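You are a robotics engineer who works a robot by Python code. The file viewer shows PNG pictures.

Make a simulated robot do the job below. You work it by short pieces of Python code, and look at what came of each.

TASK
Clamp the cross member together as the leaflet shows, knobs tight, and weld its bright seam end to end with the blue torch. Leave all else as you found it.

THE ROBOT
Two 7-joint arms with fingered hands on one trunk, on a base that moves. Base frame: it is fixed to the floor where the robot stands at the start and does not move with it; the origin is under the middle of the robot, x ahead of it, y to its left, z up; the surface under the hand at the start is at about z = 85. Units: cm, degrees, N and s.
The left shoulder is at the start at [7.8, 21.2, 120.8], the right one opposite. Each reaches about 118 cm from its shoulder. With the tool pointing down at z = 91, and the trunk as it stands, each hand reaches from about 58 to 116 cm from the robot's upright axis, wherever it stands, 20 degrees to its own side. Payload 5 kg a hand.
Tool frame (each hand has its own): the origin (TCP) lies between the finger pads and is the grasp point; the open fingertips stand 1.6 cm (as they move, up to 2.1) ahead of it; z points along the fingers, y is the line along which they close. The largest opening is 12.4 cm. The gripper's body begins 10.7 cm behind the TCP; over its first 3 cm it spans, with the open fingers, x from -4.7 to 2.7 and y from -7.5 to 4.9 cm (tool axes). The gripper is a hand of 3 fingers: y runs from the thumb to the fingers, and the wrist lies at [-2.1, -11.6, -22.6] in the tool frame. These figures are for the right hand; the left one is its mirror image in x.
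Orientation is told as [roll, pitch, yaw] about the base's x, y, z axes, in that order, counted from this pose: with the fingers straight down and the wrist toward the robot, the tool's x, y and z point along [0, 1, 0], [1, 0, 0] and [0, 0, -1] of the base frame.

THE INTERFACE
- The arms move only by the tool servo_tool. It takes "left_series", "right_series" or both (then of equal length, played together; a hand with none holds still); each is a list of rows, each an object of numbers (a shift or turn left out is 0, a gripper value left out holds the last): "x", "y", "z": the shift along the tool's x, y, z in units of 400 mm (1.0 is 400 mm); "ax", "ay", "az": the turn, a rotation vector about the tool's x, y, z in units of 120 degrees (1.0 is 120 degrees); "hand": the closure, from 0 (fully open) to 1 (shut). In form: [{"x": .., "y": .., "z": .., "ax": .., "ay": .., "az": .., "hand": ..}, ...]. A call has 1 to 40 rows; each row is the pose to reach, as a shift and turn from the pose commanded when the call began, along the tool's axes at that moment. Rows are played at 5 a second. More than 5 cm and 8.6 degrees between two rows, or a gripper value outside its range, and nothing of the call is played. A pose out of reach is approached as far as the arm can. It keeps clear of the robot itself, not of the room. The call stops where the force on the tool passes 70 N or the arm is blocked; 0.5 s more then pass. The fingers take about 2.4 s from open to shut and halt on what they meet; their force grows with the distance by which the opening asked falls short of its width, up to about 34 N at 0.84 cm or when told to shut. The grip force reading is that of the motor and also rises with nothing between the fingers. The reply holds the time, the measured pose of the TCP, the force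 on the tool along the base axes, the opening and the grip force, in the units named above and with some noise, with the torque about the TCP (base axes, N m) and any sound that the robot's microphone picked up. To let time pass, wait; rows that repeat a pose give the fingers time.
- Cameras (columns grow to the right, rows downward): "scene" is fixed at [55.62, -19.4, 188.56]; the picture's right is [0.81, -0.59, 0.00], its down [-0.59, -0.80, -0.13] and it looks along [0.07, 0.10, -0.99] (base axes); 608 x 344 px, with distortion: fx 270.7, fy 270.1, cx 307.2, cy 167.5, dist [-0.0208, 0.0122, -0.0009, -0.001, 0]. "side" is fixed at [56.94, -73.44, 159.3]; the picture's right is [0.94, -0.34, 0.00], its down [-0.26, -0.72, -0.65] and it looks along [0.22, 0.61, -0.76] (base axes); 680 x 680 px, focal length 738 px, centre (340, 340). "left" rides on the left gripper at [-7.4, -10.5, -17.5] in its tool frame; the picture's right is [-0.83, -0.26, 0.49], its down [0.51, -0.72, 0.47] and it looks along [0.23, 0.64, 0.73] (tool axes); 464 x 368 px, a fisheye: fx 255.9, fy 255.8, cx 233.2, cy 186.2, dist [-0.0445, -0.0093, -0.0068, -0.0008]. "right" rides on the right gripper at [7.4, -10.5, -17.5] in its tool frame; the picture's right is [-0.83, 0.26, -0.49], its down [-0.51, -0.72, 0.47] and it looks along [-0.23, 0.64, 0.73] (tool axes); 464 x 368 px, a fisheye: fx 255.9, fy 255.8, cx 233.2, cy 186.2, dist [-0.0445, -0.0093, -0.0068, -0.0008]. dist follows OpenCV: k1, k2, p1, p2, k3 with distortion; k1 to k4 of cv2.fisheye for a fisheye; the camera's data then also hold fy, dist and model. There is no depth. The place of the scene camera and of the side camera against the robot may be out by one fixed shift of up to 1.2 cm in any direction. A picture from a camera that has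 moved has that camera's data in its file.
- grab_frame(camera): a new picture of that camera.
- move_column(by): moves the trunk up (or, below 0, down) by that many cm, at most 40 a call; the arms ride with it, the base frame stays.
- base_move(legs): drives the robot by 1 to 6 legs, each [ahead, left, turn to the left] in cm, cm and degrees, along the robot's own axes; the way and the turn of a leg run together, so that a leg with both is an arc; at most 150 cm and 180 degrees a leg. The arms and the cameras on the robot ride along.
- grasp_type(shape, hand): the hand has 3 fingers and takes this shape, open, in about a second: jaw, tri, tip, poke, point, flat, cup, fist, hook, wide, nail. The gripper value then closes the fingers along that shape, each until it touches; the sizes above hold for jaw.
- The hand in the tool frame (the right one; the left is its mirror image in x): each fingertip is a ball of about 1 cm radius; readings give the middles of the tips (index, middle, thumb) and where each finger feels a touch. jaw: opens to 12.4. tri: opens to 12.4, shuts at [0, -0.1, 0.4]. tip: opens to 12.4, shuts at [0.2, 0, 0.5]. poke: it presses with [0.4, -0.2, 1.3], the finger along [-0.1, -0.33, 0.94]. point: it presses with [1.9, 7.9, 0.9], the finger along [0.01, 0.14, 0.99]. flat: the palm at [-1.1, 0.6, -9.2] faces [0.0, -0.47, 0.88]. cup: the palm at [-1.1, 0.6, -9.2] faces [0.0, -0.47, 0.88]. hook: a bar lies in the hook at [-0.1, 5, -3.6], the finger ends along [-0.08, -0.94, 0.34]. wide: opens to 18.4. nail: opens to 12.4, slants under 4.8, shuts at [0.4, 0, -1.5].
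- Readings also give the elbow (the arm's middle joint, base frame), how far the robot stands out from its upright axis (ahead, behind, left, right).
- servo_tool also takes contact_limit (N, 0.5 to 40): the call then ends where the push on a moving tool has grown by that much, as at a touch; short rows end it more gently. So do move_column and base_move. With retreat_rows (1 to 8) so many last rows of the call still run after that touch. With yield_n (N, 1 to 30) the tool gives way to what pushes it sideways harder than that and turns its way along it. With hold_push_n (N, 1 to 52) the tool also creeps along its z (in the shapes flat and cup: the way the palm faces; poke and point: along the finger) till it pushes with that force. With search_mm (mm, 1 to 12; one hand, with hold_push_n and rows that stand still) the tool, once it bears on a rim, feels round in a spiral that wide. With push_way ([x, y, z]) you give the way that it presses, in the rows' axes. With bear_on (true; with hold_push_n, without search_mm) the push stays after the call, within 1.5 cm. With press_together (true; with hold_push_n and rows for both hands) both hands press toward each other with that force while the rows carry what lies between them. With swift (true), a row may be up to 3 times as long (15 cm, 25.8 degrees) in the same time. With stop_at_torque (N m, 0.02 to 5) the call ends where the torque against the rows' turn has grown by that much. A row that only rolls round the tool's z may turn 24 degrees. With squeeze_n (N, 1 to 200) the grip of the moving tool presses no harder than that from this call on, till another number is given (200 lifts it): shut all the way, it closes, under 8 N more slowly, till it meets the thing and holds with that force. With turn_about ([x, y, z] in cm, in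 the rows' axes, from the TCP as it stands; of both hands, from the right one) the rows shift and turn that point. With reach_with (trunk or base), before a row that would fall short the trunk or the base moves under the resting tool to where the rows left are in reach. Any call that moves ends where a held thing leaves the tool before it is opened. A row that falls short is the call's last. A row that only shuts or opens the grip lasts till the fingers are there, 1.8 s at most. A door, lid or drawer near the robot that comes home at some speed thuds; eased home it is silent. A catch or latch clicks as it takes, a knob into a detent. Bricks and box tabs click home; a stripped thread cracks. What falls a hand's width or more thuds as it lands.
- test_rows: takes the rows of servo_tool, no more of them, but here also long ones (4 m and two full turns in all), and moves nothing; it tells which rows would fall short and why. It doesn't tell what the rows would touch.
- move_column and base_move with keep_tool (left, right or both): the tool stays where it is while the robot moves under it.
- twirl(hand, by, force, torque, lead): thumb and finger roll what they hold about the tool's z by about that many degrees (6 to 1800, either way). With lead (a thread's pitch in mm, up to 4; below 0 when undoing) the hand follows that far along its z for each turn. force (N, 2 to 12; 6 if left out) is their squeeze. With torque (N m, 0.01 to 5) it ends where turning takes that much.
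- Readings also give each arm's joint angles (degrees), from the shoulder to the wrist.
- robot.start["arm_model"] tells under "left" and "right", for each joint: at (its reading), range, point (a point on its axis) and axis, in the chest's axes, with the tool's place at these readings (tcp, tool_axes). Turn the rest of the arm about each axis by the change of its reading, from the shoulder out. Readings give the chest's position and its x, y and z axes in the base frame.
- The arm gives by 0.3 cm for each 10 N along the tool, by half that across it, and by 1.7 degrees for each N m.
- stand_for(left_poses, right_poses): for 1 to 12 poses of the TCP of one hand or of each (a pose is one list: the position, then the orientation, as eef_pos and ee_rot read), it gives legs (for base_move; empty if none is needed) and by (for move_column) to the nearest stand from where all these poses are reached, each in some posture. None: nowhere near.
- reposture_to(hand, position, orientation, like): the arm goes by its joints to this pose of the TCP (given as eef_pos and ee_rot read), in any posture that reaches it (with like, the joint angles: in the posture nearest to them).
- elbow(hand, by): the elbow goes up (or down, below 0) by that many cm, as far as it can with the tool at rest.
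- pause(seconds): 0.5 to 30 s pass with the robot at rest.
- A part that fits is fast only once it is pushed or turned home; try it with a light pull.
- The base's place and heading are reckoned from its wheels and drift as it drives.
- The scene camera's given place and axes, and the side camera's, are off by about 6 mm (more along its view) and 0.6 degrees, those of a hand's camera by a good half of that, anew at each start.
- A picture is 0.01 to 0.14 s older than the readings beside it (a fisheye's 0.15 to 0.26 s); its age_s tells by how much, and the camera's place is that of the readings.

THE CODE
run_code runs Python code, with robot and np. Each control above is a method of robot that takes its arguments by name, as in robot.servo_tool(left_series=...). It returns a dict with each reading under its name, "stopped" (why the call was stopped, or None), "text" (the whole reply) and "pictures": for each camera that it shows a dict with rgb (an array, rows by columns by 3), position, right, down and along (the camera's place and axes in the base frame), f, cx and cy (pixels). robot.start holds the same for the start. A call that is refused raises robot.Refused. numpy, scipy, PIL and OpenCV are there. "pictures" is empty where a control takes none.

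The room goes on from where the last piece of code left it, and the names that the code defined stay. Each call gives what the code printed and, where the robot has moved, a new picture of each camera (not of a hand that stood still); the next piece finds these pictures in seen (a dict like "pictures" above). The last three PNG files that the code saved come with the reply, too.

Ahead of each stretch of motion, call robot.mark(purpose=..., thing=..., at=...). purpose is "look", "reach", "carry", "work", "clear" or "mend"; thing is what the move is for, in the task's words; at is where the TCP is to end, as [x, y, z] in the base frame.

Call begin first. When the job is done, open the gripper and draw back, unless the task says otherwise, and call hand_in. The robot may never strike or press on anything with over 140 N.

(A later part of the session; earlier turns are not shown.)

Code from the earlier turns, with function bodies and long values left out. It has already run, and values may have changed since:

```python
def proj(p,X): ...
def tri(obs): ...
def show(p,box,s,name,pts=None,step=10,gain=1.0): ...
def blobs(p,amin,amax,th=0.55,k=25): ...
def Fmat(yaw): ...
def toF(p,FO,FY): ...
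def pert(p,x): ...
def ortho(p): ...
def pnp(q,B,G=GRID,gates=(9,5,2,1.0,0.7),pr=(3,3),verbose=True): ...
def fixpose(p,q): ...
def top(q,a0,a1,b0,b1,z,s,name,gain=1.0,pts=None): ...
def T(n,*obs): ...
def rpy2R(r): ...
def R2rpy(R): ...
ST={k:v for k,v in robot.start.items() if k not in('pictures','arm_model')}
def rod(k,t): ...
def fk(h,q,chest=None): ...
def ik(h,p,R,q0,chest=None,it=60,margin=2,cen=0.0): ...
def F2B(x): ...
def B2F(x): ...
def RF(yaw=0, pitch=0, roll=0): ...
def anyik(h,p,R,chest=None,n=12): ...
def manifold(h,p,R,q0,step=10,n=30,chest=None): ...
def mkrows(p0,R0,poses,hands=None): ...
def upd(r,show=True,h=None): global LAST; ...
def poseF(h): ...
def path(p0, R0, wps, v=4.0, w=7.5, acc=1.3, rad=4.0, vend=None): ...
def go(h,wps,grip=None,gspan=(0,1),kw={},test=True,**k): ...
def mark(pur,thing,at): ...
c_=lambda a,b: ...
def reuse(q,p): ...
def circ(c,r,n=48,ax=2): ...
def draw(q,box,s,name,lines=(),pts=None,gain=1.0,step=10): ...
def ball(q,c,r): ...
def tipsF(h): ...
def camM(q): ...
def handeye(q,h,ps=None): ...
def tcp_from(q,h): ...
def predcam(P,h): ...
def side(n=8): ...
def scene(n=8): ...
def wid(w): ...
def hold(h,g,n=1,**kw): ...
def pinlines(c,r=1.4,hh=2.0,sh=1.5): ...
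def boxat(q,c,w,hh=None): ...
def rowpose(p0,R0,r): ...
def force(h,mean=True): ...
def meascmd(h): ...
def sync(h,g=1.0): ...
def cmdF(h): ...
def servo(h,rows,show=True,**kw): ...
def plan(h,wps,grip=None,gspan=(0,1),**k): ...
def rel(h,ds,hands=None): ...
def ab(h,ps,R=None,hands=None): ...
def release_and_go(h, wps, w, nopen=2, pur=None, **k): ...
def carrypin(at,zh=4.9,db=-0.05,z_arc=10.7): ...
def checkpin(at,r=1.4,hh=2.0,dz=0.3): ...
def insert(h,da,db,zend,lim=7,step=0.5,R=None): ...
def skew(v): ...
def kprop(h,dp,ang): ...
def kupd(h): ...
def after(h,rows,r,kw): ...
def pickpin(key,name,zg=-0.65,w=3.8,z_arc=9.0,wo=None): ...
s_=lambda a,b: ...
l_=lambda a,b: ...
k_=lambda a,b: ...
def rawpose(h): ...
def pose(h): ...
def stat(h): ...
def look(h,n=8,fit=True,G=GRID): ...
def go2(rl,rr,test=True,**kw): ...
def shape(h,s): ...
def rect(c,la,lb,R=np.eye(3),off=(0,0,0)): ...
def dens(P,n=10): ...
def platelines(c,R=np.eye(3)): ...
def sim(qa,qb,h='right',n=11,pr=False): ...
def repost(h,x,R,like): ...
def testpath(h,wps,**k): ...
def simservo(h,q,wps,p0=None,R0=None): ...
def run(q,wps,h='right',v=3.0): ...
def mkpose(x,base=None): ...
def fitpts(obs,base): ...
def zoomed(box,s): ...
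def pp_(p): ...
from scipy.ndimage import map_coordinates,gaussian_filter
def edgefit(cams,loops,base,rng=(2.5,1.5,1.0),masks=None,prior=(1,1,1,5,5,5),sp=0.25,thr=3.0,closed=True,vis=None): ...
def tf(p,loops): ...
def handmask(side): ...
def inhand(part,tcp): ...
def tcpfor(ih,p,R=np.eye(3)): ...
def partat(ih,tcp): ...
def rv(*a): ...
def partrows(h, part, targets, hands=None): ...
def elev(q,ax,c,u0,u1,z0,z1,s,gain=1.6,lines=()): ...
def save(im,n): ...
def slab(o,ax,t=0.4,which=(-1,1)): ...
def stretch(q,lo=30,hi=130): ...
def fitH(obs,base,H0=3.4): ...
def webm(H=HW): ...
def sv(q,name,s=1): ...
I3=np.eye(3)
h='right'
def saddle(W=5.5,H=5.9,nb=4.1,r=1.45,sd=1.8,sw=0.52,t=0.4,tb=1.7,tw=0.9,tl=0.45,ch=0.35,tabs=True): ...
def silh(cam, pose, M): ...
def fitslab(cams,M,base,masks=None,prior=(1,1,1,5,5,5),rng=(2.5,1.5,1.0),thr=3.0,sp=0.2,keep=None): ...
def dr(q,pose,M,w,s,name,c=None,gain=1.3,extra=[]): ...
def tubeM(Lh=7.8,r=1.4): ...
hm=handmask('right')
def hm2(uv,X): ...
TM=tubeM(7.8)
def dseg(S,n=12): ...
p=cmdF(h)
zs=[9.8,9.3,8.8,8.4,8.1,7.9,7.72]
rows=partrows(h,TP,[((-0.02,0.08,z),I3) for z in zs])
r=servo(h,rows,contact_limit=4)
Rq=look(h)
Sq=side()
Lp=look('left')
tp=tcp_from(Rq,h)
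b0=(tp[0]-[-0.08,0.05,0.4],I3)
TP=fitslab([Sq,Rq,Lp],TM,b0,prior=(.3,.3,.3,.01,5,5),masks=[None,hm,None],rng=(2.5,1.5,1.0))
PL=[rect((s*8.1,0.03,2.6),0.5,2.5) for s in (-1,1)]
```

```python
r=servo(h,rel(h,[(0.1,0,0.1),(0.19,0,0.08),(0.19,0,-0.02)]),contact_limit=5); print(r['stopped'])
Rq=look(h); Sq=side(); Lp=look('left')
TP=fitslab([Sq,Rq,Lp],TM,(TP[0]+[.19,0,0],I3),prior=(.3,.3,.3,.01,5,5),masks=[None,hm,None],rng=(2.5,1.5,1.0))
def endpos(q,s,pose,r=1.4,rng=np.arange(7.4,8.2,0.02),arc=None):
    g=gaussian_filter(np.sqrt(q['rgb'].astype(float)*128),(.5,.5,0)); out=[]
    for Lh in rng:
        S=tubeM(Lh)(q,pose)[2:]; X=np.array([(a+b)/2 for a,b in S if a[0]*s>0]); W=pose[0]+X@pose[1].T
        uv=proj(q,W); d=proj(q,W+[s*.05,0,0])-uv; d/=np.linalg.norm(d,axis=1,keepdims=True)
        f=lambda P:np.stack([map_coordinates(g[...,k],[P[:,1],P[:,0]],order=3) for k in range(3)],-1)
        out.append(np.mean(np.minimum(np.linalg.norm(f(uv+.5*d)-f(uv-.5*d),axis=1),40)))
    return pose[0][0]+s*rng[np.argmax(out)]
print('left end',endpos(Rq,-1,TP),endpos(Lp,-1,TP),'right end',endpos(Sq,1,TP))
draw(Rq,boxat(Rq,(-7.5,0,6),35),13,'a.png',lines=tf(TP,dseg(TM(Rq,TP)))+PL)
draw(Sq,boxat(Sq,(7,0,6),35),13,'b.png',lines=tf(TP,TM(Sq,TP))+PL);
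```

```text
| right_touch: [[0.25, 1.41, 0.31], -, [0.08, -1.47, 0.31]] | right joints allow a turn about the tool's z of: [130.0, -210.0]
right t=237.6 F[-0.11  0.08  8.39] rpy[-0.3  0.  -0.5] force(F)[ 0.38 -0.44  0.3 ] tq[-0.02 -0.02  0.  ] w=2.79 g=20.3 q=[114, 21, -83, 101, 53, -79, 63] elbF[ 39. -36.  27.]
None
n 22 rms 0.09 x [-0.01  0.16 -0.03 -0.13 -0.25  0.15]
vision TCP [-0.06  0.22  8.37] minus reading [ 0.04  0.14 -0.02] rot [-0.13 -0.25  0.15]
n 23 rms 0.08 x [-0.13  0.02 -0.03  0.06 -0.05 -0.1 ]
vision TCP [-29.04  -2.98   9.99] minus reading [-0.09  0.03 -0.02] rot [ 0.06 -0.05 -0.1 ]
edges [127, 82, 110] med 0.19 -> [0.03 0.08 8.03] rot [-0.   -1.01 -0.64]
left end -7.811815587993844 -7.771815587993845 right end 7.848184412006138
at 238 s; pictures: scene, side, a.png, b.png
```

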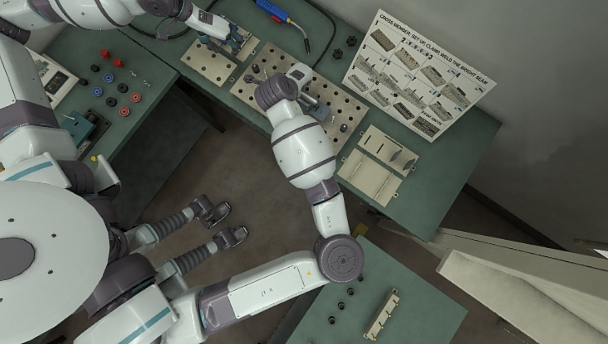

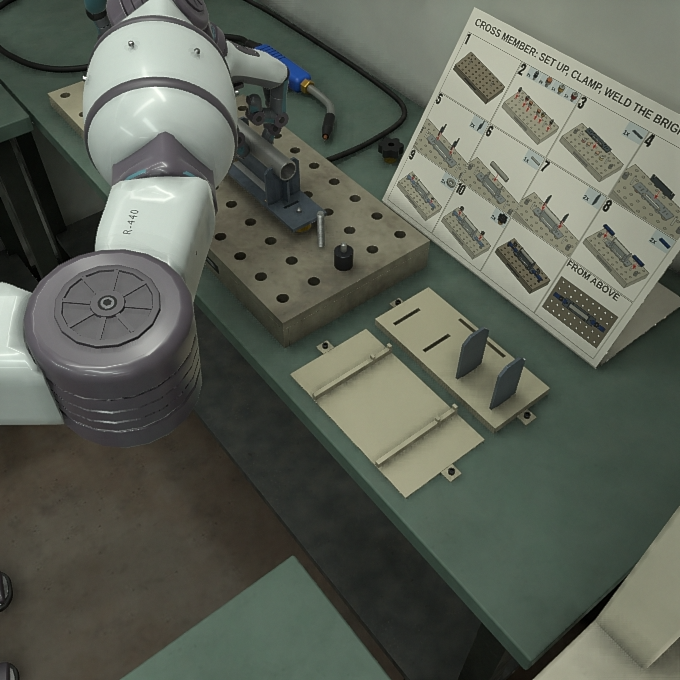

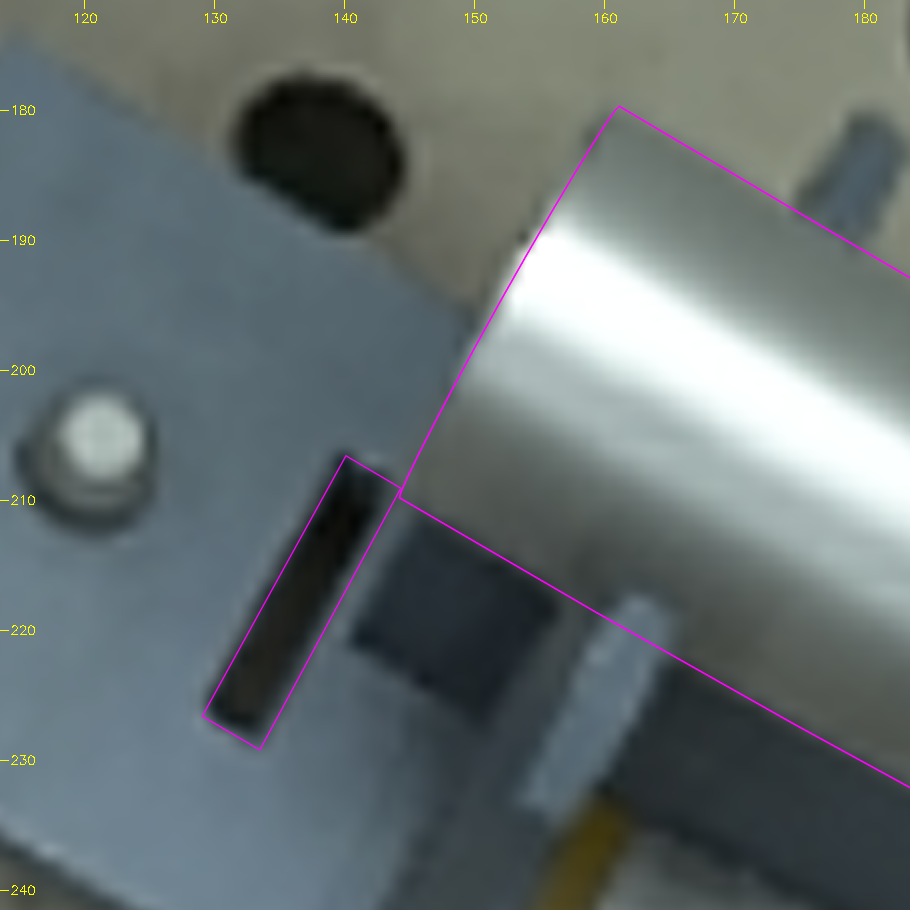

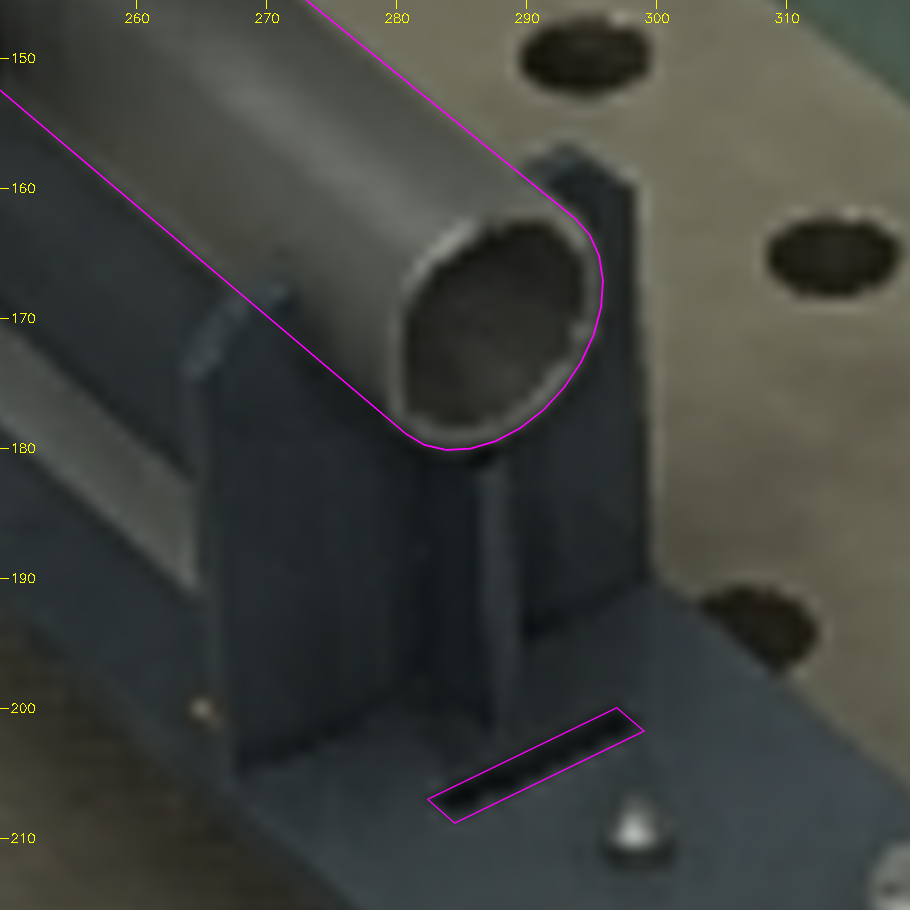

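```python
def endpl(W=4.1,H=7.2,ch=0.9,t=0.4,tw=2.35,tl=0.5,tabs=True):
    tb=[(-tw/2,0),(-tw/2,-tl),(tw/2,-tl),(tw/2,0)] if tabs else []
    o=[(-W/2,0)]+tb+[(W/2,0),(W/2,H-ch),(W/2-ch,H),(-W/2+ch,H),(-W/2,H-ch)]
    return [np.array([(s*t/2,u,z) for u,z in o]) for s in (-1,1)]
S16b=side(24)
for W,H,ch in [(4.1,7.2,0.9),(4.0,7.1,0.9),(4.0,7.0,0.8),(4.0,7.2,1.0)]:
    print(W,H,ch)
    for a in (41.45,47.25): E=fitslab([S16b],endpl(W,H,ch,tabs=False),(np.array([a,2.97,-3.8]),I3),prior=(1,1,.02,.5,1,.5))
EM0=endpl(4.0,7.1,0.9,tabs=False); EM=endpl(4.0,7.1,0.9)
E1=fitslab([S16b],EM0,(np.array([41.45,2.97,-3.8]),I3),prior=(1,1,.02,.5,1,.5)); E2=fitslab([S16b],EM0,(np.array([47.25,2.97,-3.8]),I3),prior=(1,1,.02,.5,1,.5))
draw(S16b,boxat(S16b,(44,3,-0.5),50),10,'a.png',gain=1.5,lines=tf(E1,silh(S16b,E1,EM0))+tf(E2,silh(S16b,E2,EM0)));
```

```text
4.1 7.2 0.9
edges [103] med 0.12 -> [41.46  2.93 -3.8 ] rot [-1.25 -0.91  0.06]
edges [104] med 0.11 -> [47.26  2.93 -3.8 ] rot [-1.13 -0.82  0.15]
4.0 7.1 0.9
edges [101] med 0.14 -> [41.45  2.94 -3.8 ] rot [-1.77 -1.31 -0.98]
edges [101] med 0.12 -> [47.25  2.94 -3.8 ] rot [-1.92 -1.22 -0.73]
4.0 7.0 0.8
edges [96] med 0.13 -> [41.46  2.93 -3.8 ] rot [-1.93 -1.33 -1.  ]
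edges [99] med 0.11 -> [47.26  2.93 -3.8 ] rot [-2.43 -1.51 -0.72]
4.0 7.2 1.0
edges [104] med 0.11 -> [41.45  2.93 -3.8 ] rot [-1.54 -1.02 -1.01]
edges [105] med 0.11 -> [47.25  2.94 -3.8 ] rot [-1.45 -0.93 -0.76]
edges [101] med 0.14 -> [41.45  2.94 -3.8 ] rot [-1.77 -1.31 -0.98]
edges [101] med 0.12 -> [47.25  2.94 -3.8 ] rot [-1.92 -1.22 -0.73]
at 238 s; pictures: a.png
```

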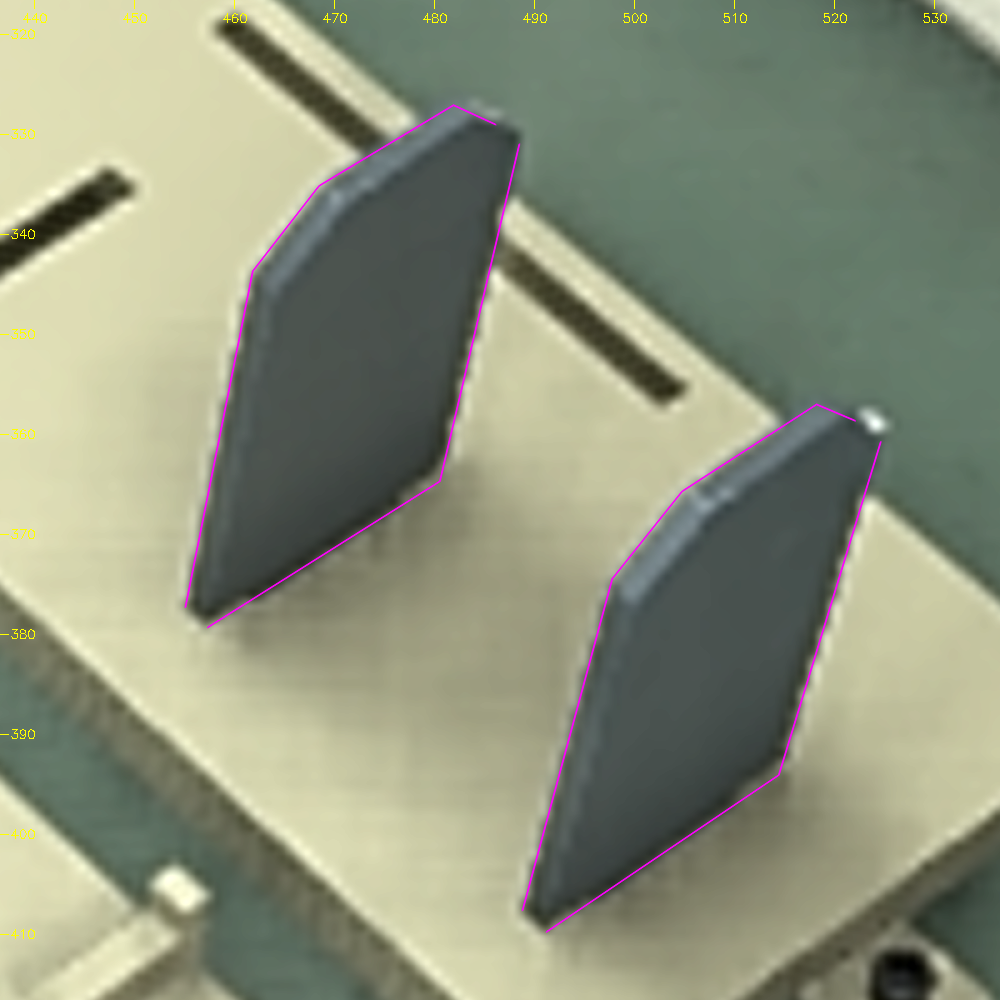

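```python
EM0=endpl(4.15,7.35,0.9,tabs=False); EM=endpl(4.15,7.35,0.9)
mark('clear','tube',(0,0,13))
hold(h,wid(5.0),2)
mark('reach','end plate',(41.33,2.88,2.2))
p=cmdF(h)
r=go(h,[((p[0],p[1],13.5),RF(0)),((36,2.6,13.0),RF(0)),((41.33,2.9,7.5),RF(0)),((41.33,2.9,2.2),RF(0))],rad=3.0,acc=1.1,grip=wid(5.9),gspan=(0,0.3))
def chkgrip(M,base,prior=(1,1,.1,1,2,1)):
    global Rq,Sq
    Rq=look(h); Sq=side()
    S=fitslab([Rq,Sq],M,base,prior=prior,masks=[handmask('right'),None])
    S_=fitslab([Rq],M,base,prior=(1,1,.02,.3,.3,.3),masks=[handmask('right')])
    tp=tcp_from(Rq,h); tt=[tp[0]+tp[1]@np.array(t) for t in ST['right_fingertips']]; print(np.array(tt))
    dr(Rq,S,M,60,8,'a.png',extra=[ball(Rq,t,1.0) for t in (tt[0],tt[2])]); dr(Sq,S,M,45,10,'b.png',extra=[ball(Sq,t,1.0) for t in (tt[0],tt[2])])
    return S
E1=chkgrip(EM0,(np.array([41.42,2.97,-3.85]),I3))
Lp=look('left'); TP=fitslab([Sq,Lp],TM,(TP[0],I3),prior=(.3,.3,.3,.01,5,5)); draw(Sq,boxat(Sq,(0,0,6),60),8,'c.png',lines=tf(TP,TM(Sq,TP)));
```

```text
| left_mean force: [-0.22, -0.03, 0.06] | right_mean force: [-0.16, 0.0, 0.15] | right joints allow a turn about the tool's z of: [130.0, -210.0]
right t=239.3 F[-0.   -0.03  8.16] rpy[-0.3  0.  -0.5] force(F)[-0.05 -0.15  0.15] tq[0.   0.01 0.  ] w=4.84 g=0.1 q=[114, 21, -83, 101, 53, -79, 63] elbF[ 38. -35.  26.]
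  | right joints allow a turn about the tool's z of: [160.0, -100.0]
right t=243.2 F[41.1   2.57  1.84] rpy[0.1 0.  0. ] force(F)[0.03 0.41 0.  ] tq[0.01 0.02 0.  ] w=5.72 g=0.1 q=[107, 47, -77, 82, 69, -57, 20] elbF[ 52. -52.  23.]
cmd-meas gap [-0.23 -0.33 -0.36]
n 6 rms 0.06 x [ 0.09  0.16  0.15 -0.18 -0.26  0.2 ]
vision TCP [41.23  2.7   1.99] minus reading [0.13 0.13 0.15] rot [-0.18 -0.26  0.2 ]
edges [46, 100] med 0.14 -> [41.44  2.96 -3.86] rot [ 0.01 -0.07  0.53]
edges [47] med 0.11 -> [41.4   2.91 -3.85] rot [-0.04 -0.06 -0.02]
[[41.3   6.62  1.47]
 [42.41  2.3   7.68]
 [41.27 -1.24  1.57]]
n 24 rms 0.06 x [-0.12  0.02 -0.02  0.05 -0.01 -0.1 ]
vision TCP [-29.05  -2.99  10.  ] minus reading [-0.1   0.03 -0.01] rot [ 0.05 -0.01 -0.1 ]
edges [162, 141] med 0.1 -> [-0.09  0.09  8.  ] rot [-0.   -0.14  0.17]
at 243 s; pictures: scene, right, side, a.png, b.png, c.png
```

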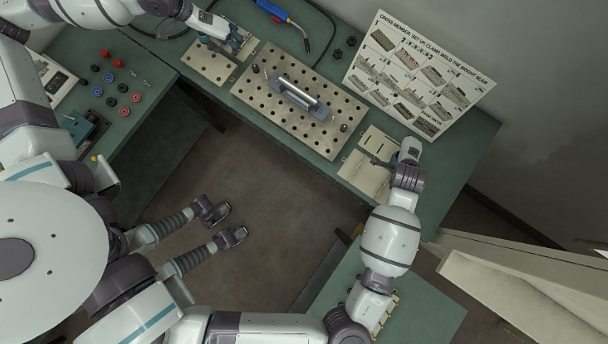

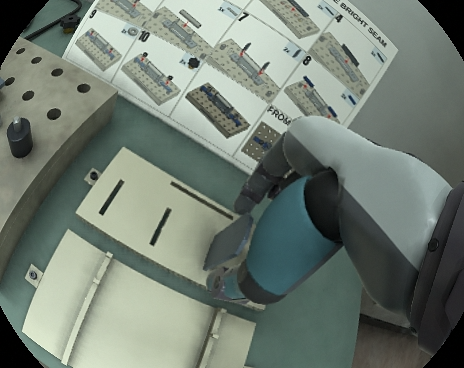

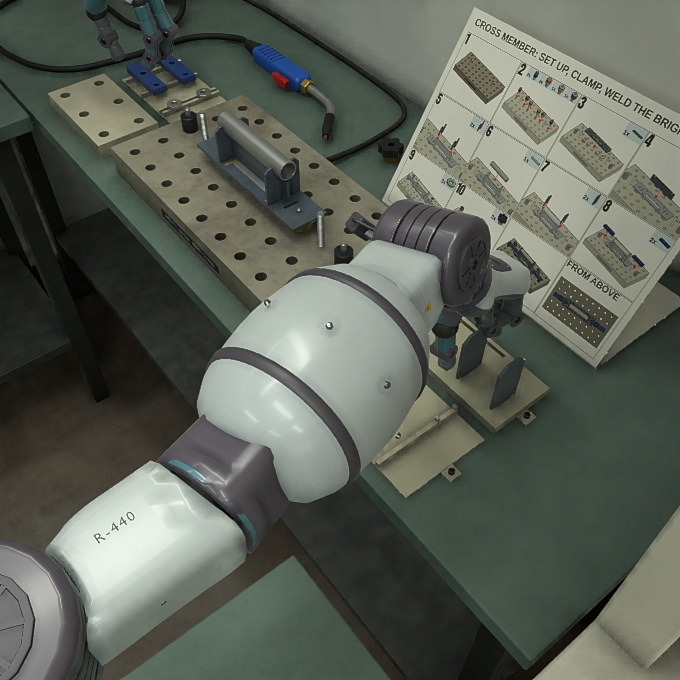

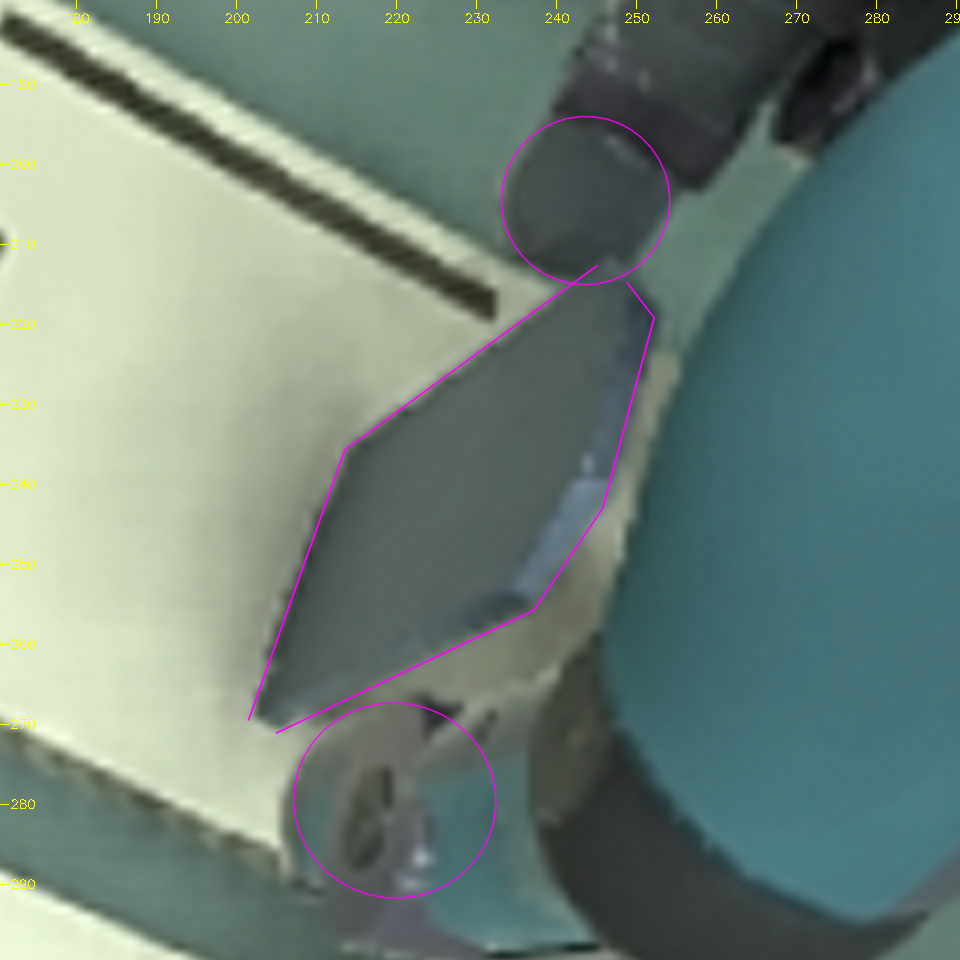

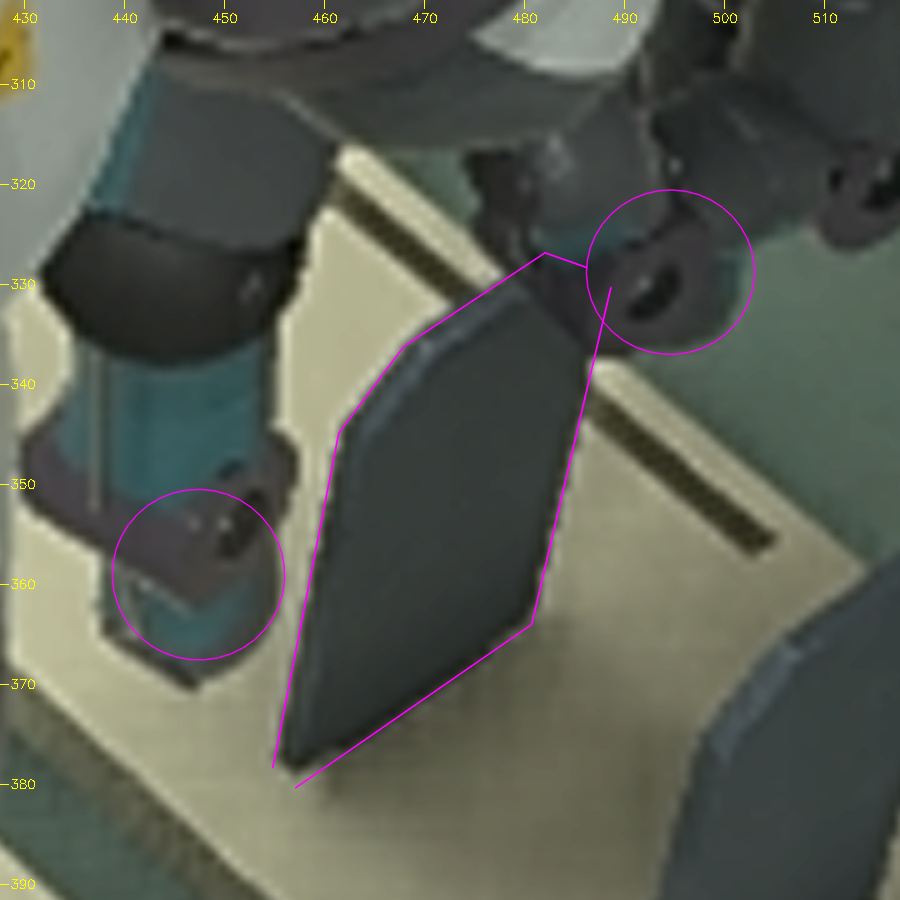

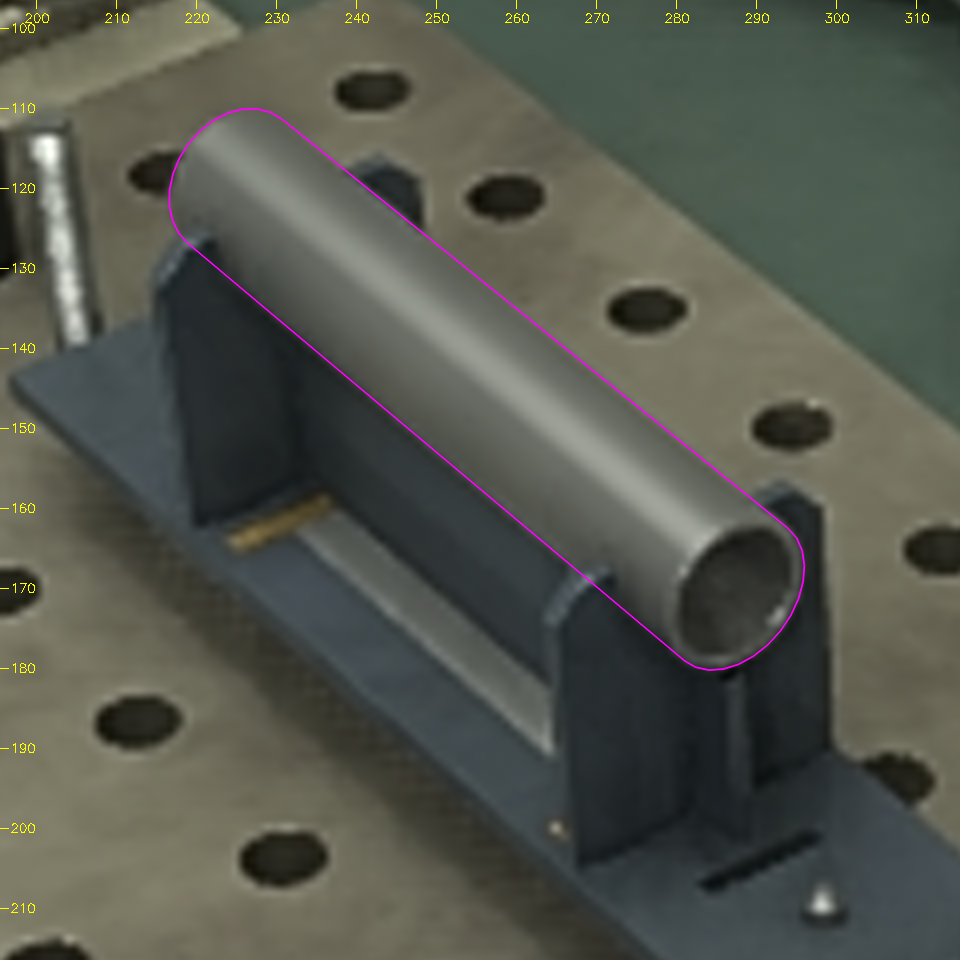

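```python
d=(0.17,0.24,0.05)
r=servo(h,rel(h,[d]*4,[wid(4.9),wid(3.7),1.0,1.0]),squeeze_n=18)
tc=ST['right_touch']; ok=tc[0] is not None and tc[2] is not None and abs(tc[0][0])<0.25 and abs(tc[2][0])<0.25 and ST['right_gripper_width']>3.5
print(ok,ST['right_fingertips'])
if ok:
    p=cmdF(h); mark('carry','end plate',(-8.1,0,8.4))
    r=servo(h,rel(h,[(0,0,0.4),(0,0,1.1)]),contact_limit=10); print(r['stopped'])
    if not r['stopped']:
        r=go(h,[((p[0],p[1],18.0),RF(0)),((-9.3,-0.05,18.0),RF(0)),((-9.3,-0.05,12.5),RF(0)),((-8.9,-0.05,10.2),RF(0))],rad=3.0,acc=1.1)
        Rq=look(h); Sq=side(); Lp=look('left')
        tp=tcp_from(Rq,h); b0=(tp[0]-[0,0,5.9],I3)
        EP=fitslab([Rq,Sq,Lp],EM,b0,prior=(.3,.3,.3,2,4,2),masks=[handmask('right'),None,None])
        dr(Rq,EP,EM,50,9,'a.png',extra=PL); dr(Sq,EP,EM,45,10,'b.png',extra=PL); dr(Lp,EP,EM,45,10,'c.png',extra=PL)
```

```text
| left_mean force: [0.01, 0.09, 0.05] | right_mean force: [0.0, 0.35, -0.2] | right_touch: [[0.13, 2.01, 0.57], -, [0.04, -2.14, 0.33]] | right joints allow a turn about the tool's z of: [160.0, -100.0]
right t=245.0 F[41.38  2.94  2.15] rpy[0.1 0.  0. ] force(F)[-0.33  0.11 -0.2 ] tq[ 0.01 -0.03  0.01] w=3.77 g=18.1 q=[107, 46, -77, 82, 69, -57, 19] elbF[ 52. -52.  23.]
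True [[0.07, 2.61, 0.48], [-1.26, -0.36, -6.84], [-0.08, -2.96, 0.28]]
  | right_touch: [[0.07, 2.0, 0.53], -, [0.01, -2.19, 0.25]] | right joints allow a turn about the tool's z of: [160.0, -100.0]
right t=245.8 F[41.32  3.01  3.18] rpy[0. 0. 0.] force(F)[-0.16  0.47 -1.  ] tq[-0.01  0.    0.02] w=3.77 g=17.7 q=[108, 46, -77, 82, 70, -58, 19] elbF[ 53. -51.  24.]
None
  | right_touch: [[0.04, 2.01, 0.49], -, [0.04, -2.14, 0.29]] | right joints allow a turn about the tool's z of: [130.0, -200.0]
right t=250.7 F[-8.77  0.44 10.05] rpy[0. 0. 0.] force(F)[-0.25 -0.45 -1.3 ] tq[-0.04  0.   -0.03] w=3.75 g=18.4 q=[117, 12, -84, 97, 54, -81, 68] elbF[ 32. -32.  29.]
cmd-meas gap [ 0.13  0.49 -0.15]
n 21 rms 0.09 x [-0.01  0.07  0.08 -0.08 -0.21  0.2 ]
vision TCP [-8.75  0.51 10.14] minus reading [0.02 0.07 0.09] rot [-0.08 -0.21  0.2 ]
n 20 rms 0.06 x [-0.13  0.02 -0.    0.   -0.01 -0.09]
vision TCP [-29.06  -3.     9.99] minus reading [-0.1   0.01 -0.  ] rot [ 0.   -0.01 -0.09]
edges [58, 72, 93] med 0.19 -> [-8.76  0.38  4.17] rot [-0.02 -0.55  0.85]
at 251 s; pictures: scene, right, side, a.png, b.png, c.png
```

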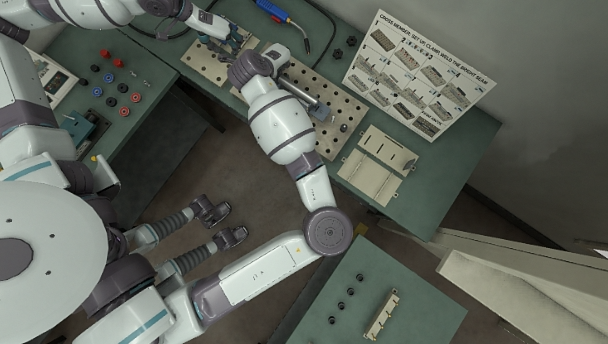

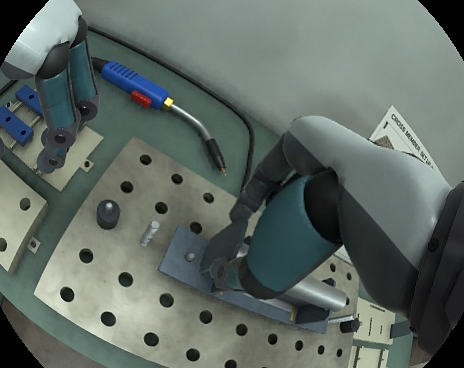

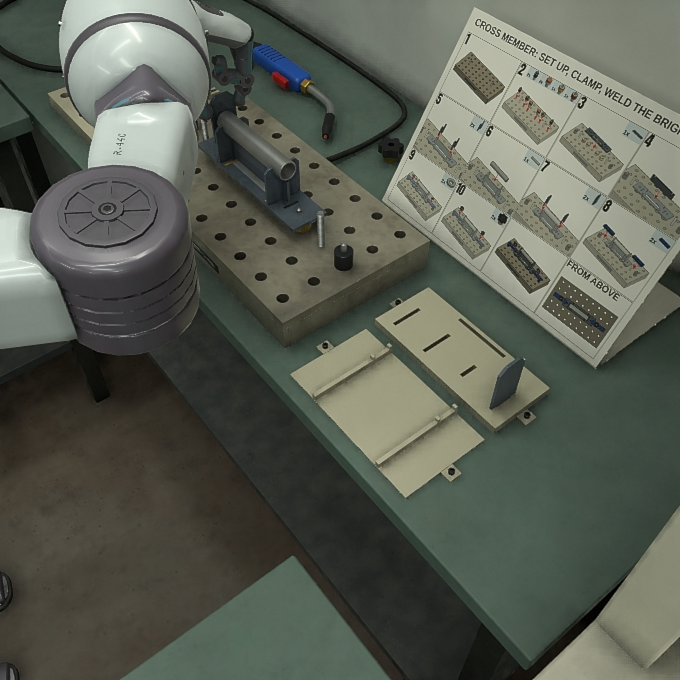

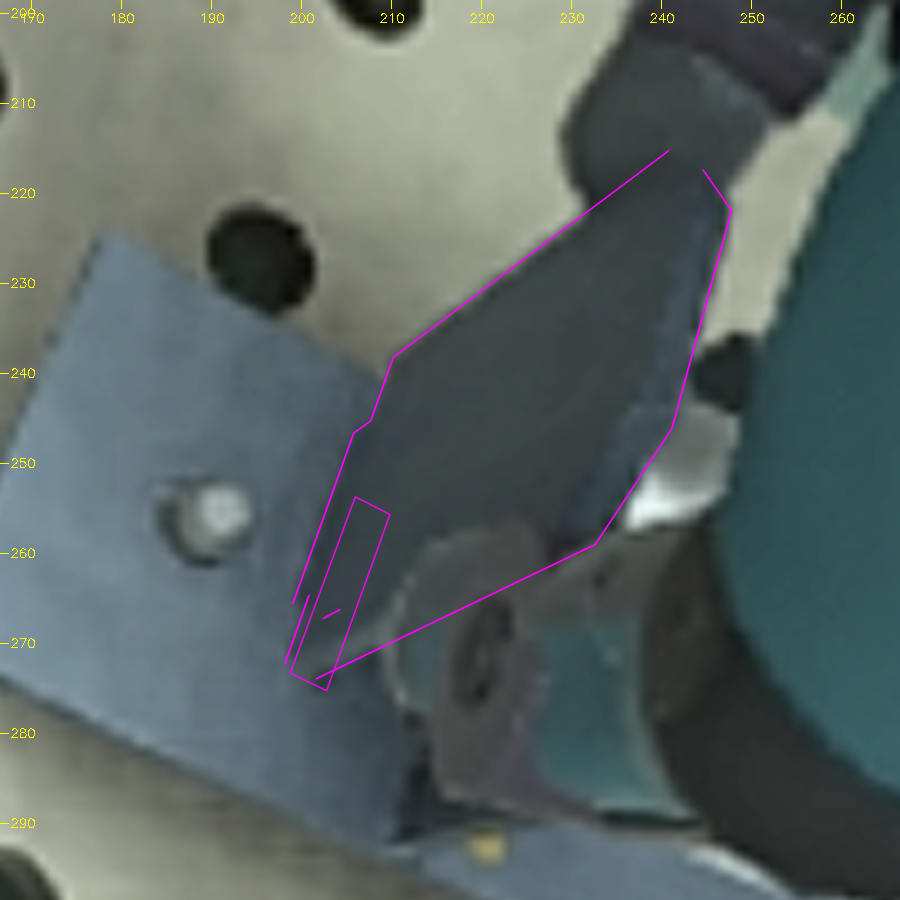

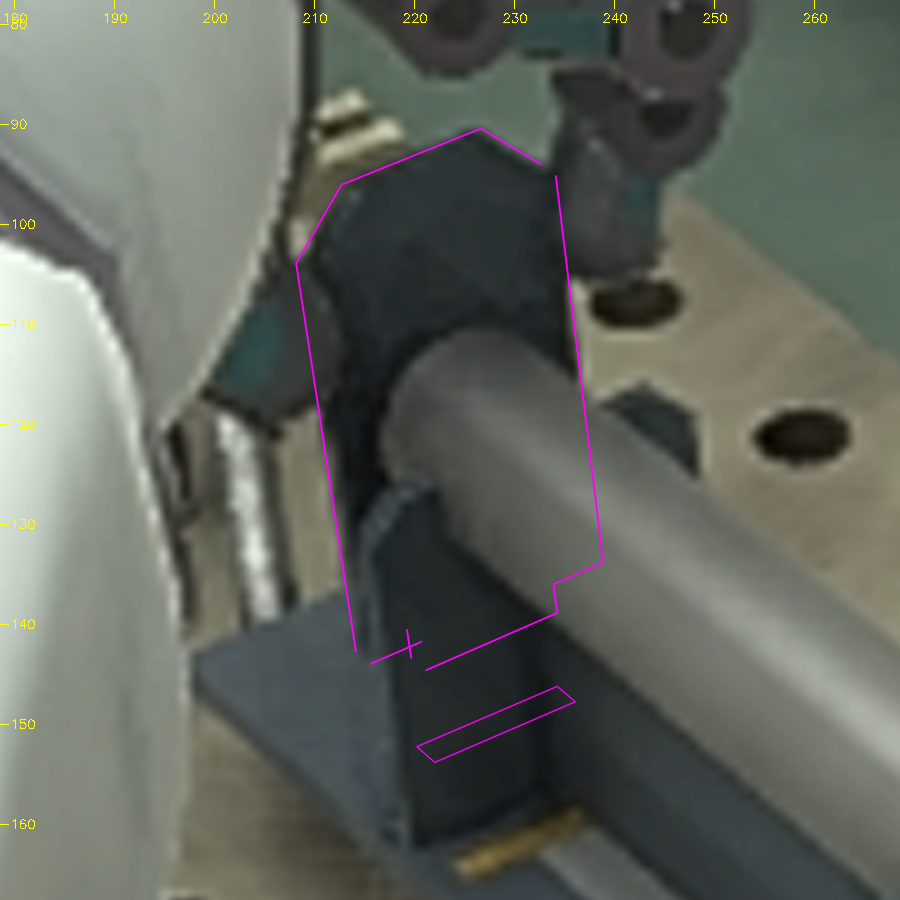

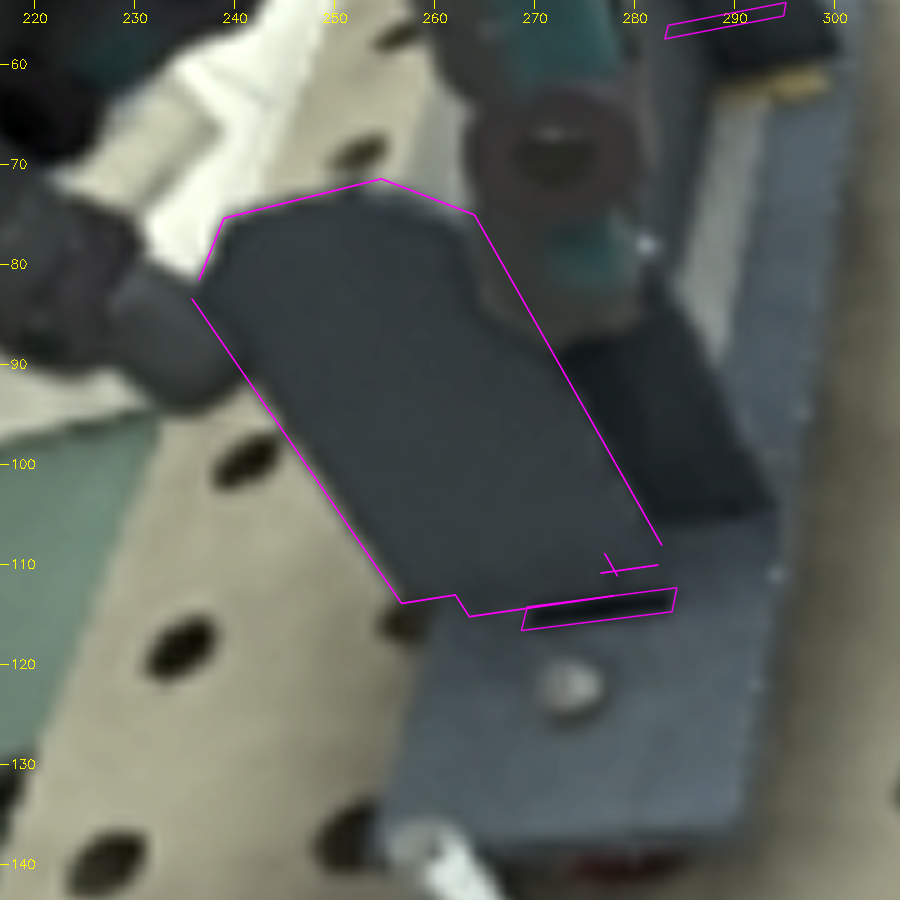

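```python
EM=endpl(4.05,7.25,0.9); EM0=endpl(4.05,7.25,0.9,tabs=False)
EP=fitslab([Rq,Sq,Lp],EM,EP,prior=(.3,.3,.3,1,2,1),masks=[handmask('right'),lambda uv,X:X[:,2]>4,None])
mark('work','end plate',(-8.1,0,8.4))
Rt=rv(0,-1.0,0)
tg=[((-8.45,0.2,3.9),Rt),((-8.17,0.07,3.65),Rt),((-8.12,0.06,3.4),Rt),((-8.12,0.06,3.15),Rt),((-8.12,0.06,2.9),Rt),((-8.12,0.06,2.65),Rt),((-8.12,0.06,2.42),Rt)]
r=servo(h,partrows(h,EP,tg),contact_limit=5); print(r['stopped'])
def chkend(a):
    global Rq,Sq,Lp,EP
    Rq=look(h); Sq=side(); Lp=look('left')
    tp=tcp_from(Rq,h); b0=(tp[0]-[0,0.1,5.92],I3)
    EP=fitslab([Rq,Sq,Lp] if a<0 else [Rq,Sq],EM,b0,prior=(.3,.3,.3,2,4,2),masks=[lambda uv,X:hm(uv,X)&((X[:,2]>6.3)|(a<0)|(X[:,1]>1.9)),(lambda uv,X:X[:,2]>5.5) if a<0 else None,None],keep=lambda X:X[:,2]>-0.01)
    dr(Rq,EP,EM,50,9,'a.png',extra=PL); dr(Sq,EP,EM,45,10,'b.png',extra=PL); dr(Lp,EP,EM,45,10,'c.png',extra=PL)
chkend(-1)
```

```text
edges [58, 42, 94] med 0.17 -> [-8.8   0.33  4.28] rot [-0.78 -0.21  1.11]
  | right_touch: [[0.1, 2.16, 0.52], -, [-0.07, -2.11, 0.31]] | right joints allow a turn about the tool's z of: [130.0, -210.0]
right t=252.4 F[-8.38 -0.13  8.34] rpy[-0.8 -0.7 -1. ] force(F)[0.44 0.38 0.8 ] tq[0.01 0.01 0.  ] w=3.76 g=17.9 q=[116, 13, -85, 98, 52, -81, 69] elbF[ 33. -32.  28.]
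cmd-meas gap [-0.2  -0.19  0.14]
None
n 20 rms 0.08 x [ 0.17  0.25  0.29 -0.2  -0.17  0.21]
vision TCP [-8.2   0.09  8.62] minus reading [0.18 0.22 0.28] rot [-0.2  -0.17  0.21]
n 21 rms 0.07 x [-0.12  0.04 -0.01  0.03 -0.02 -0.11]
vision TCP [-29.05  -2.98  10.01] minus reading [-0.09  0.04 -0.  ] rot [ 0.03 -0.02 -0.11]
edges [49, 30, 72] med 0.15 -> [-8.19 -0.04  2.78] rot [-0.36 -0.93 -0.04]
at 252 s; pictures: scene, right, side, a.png, b.png, c.png
```

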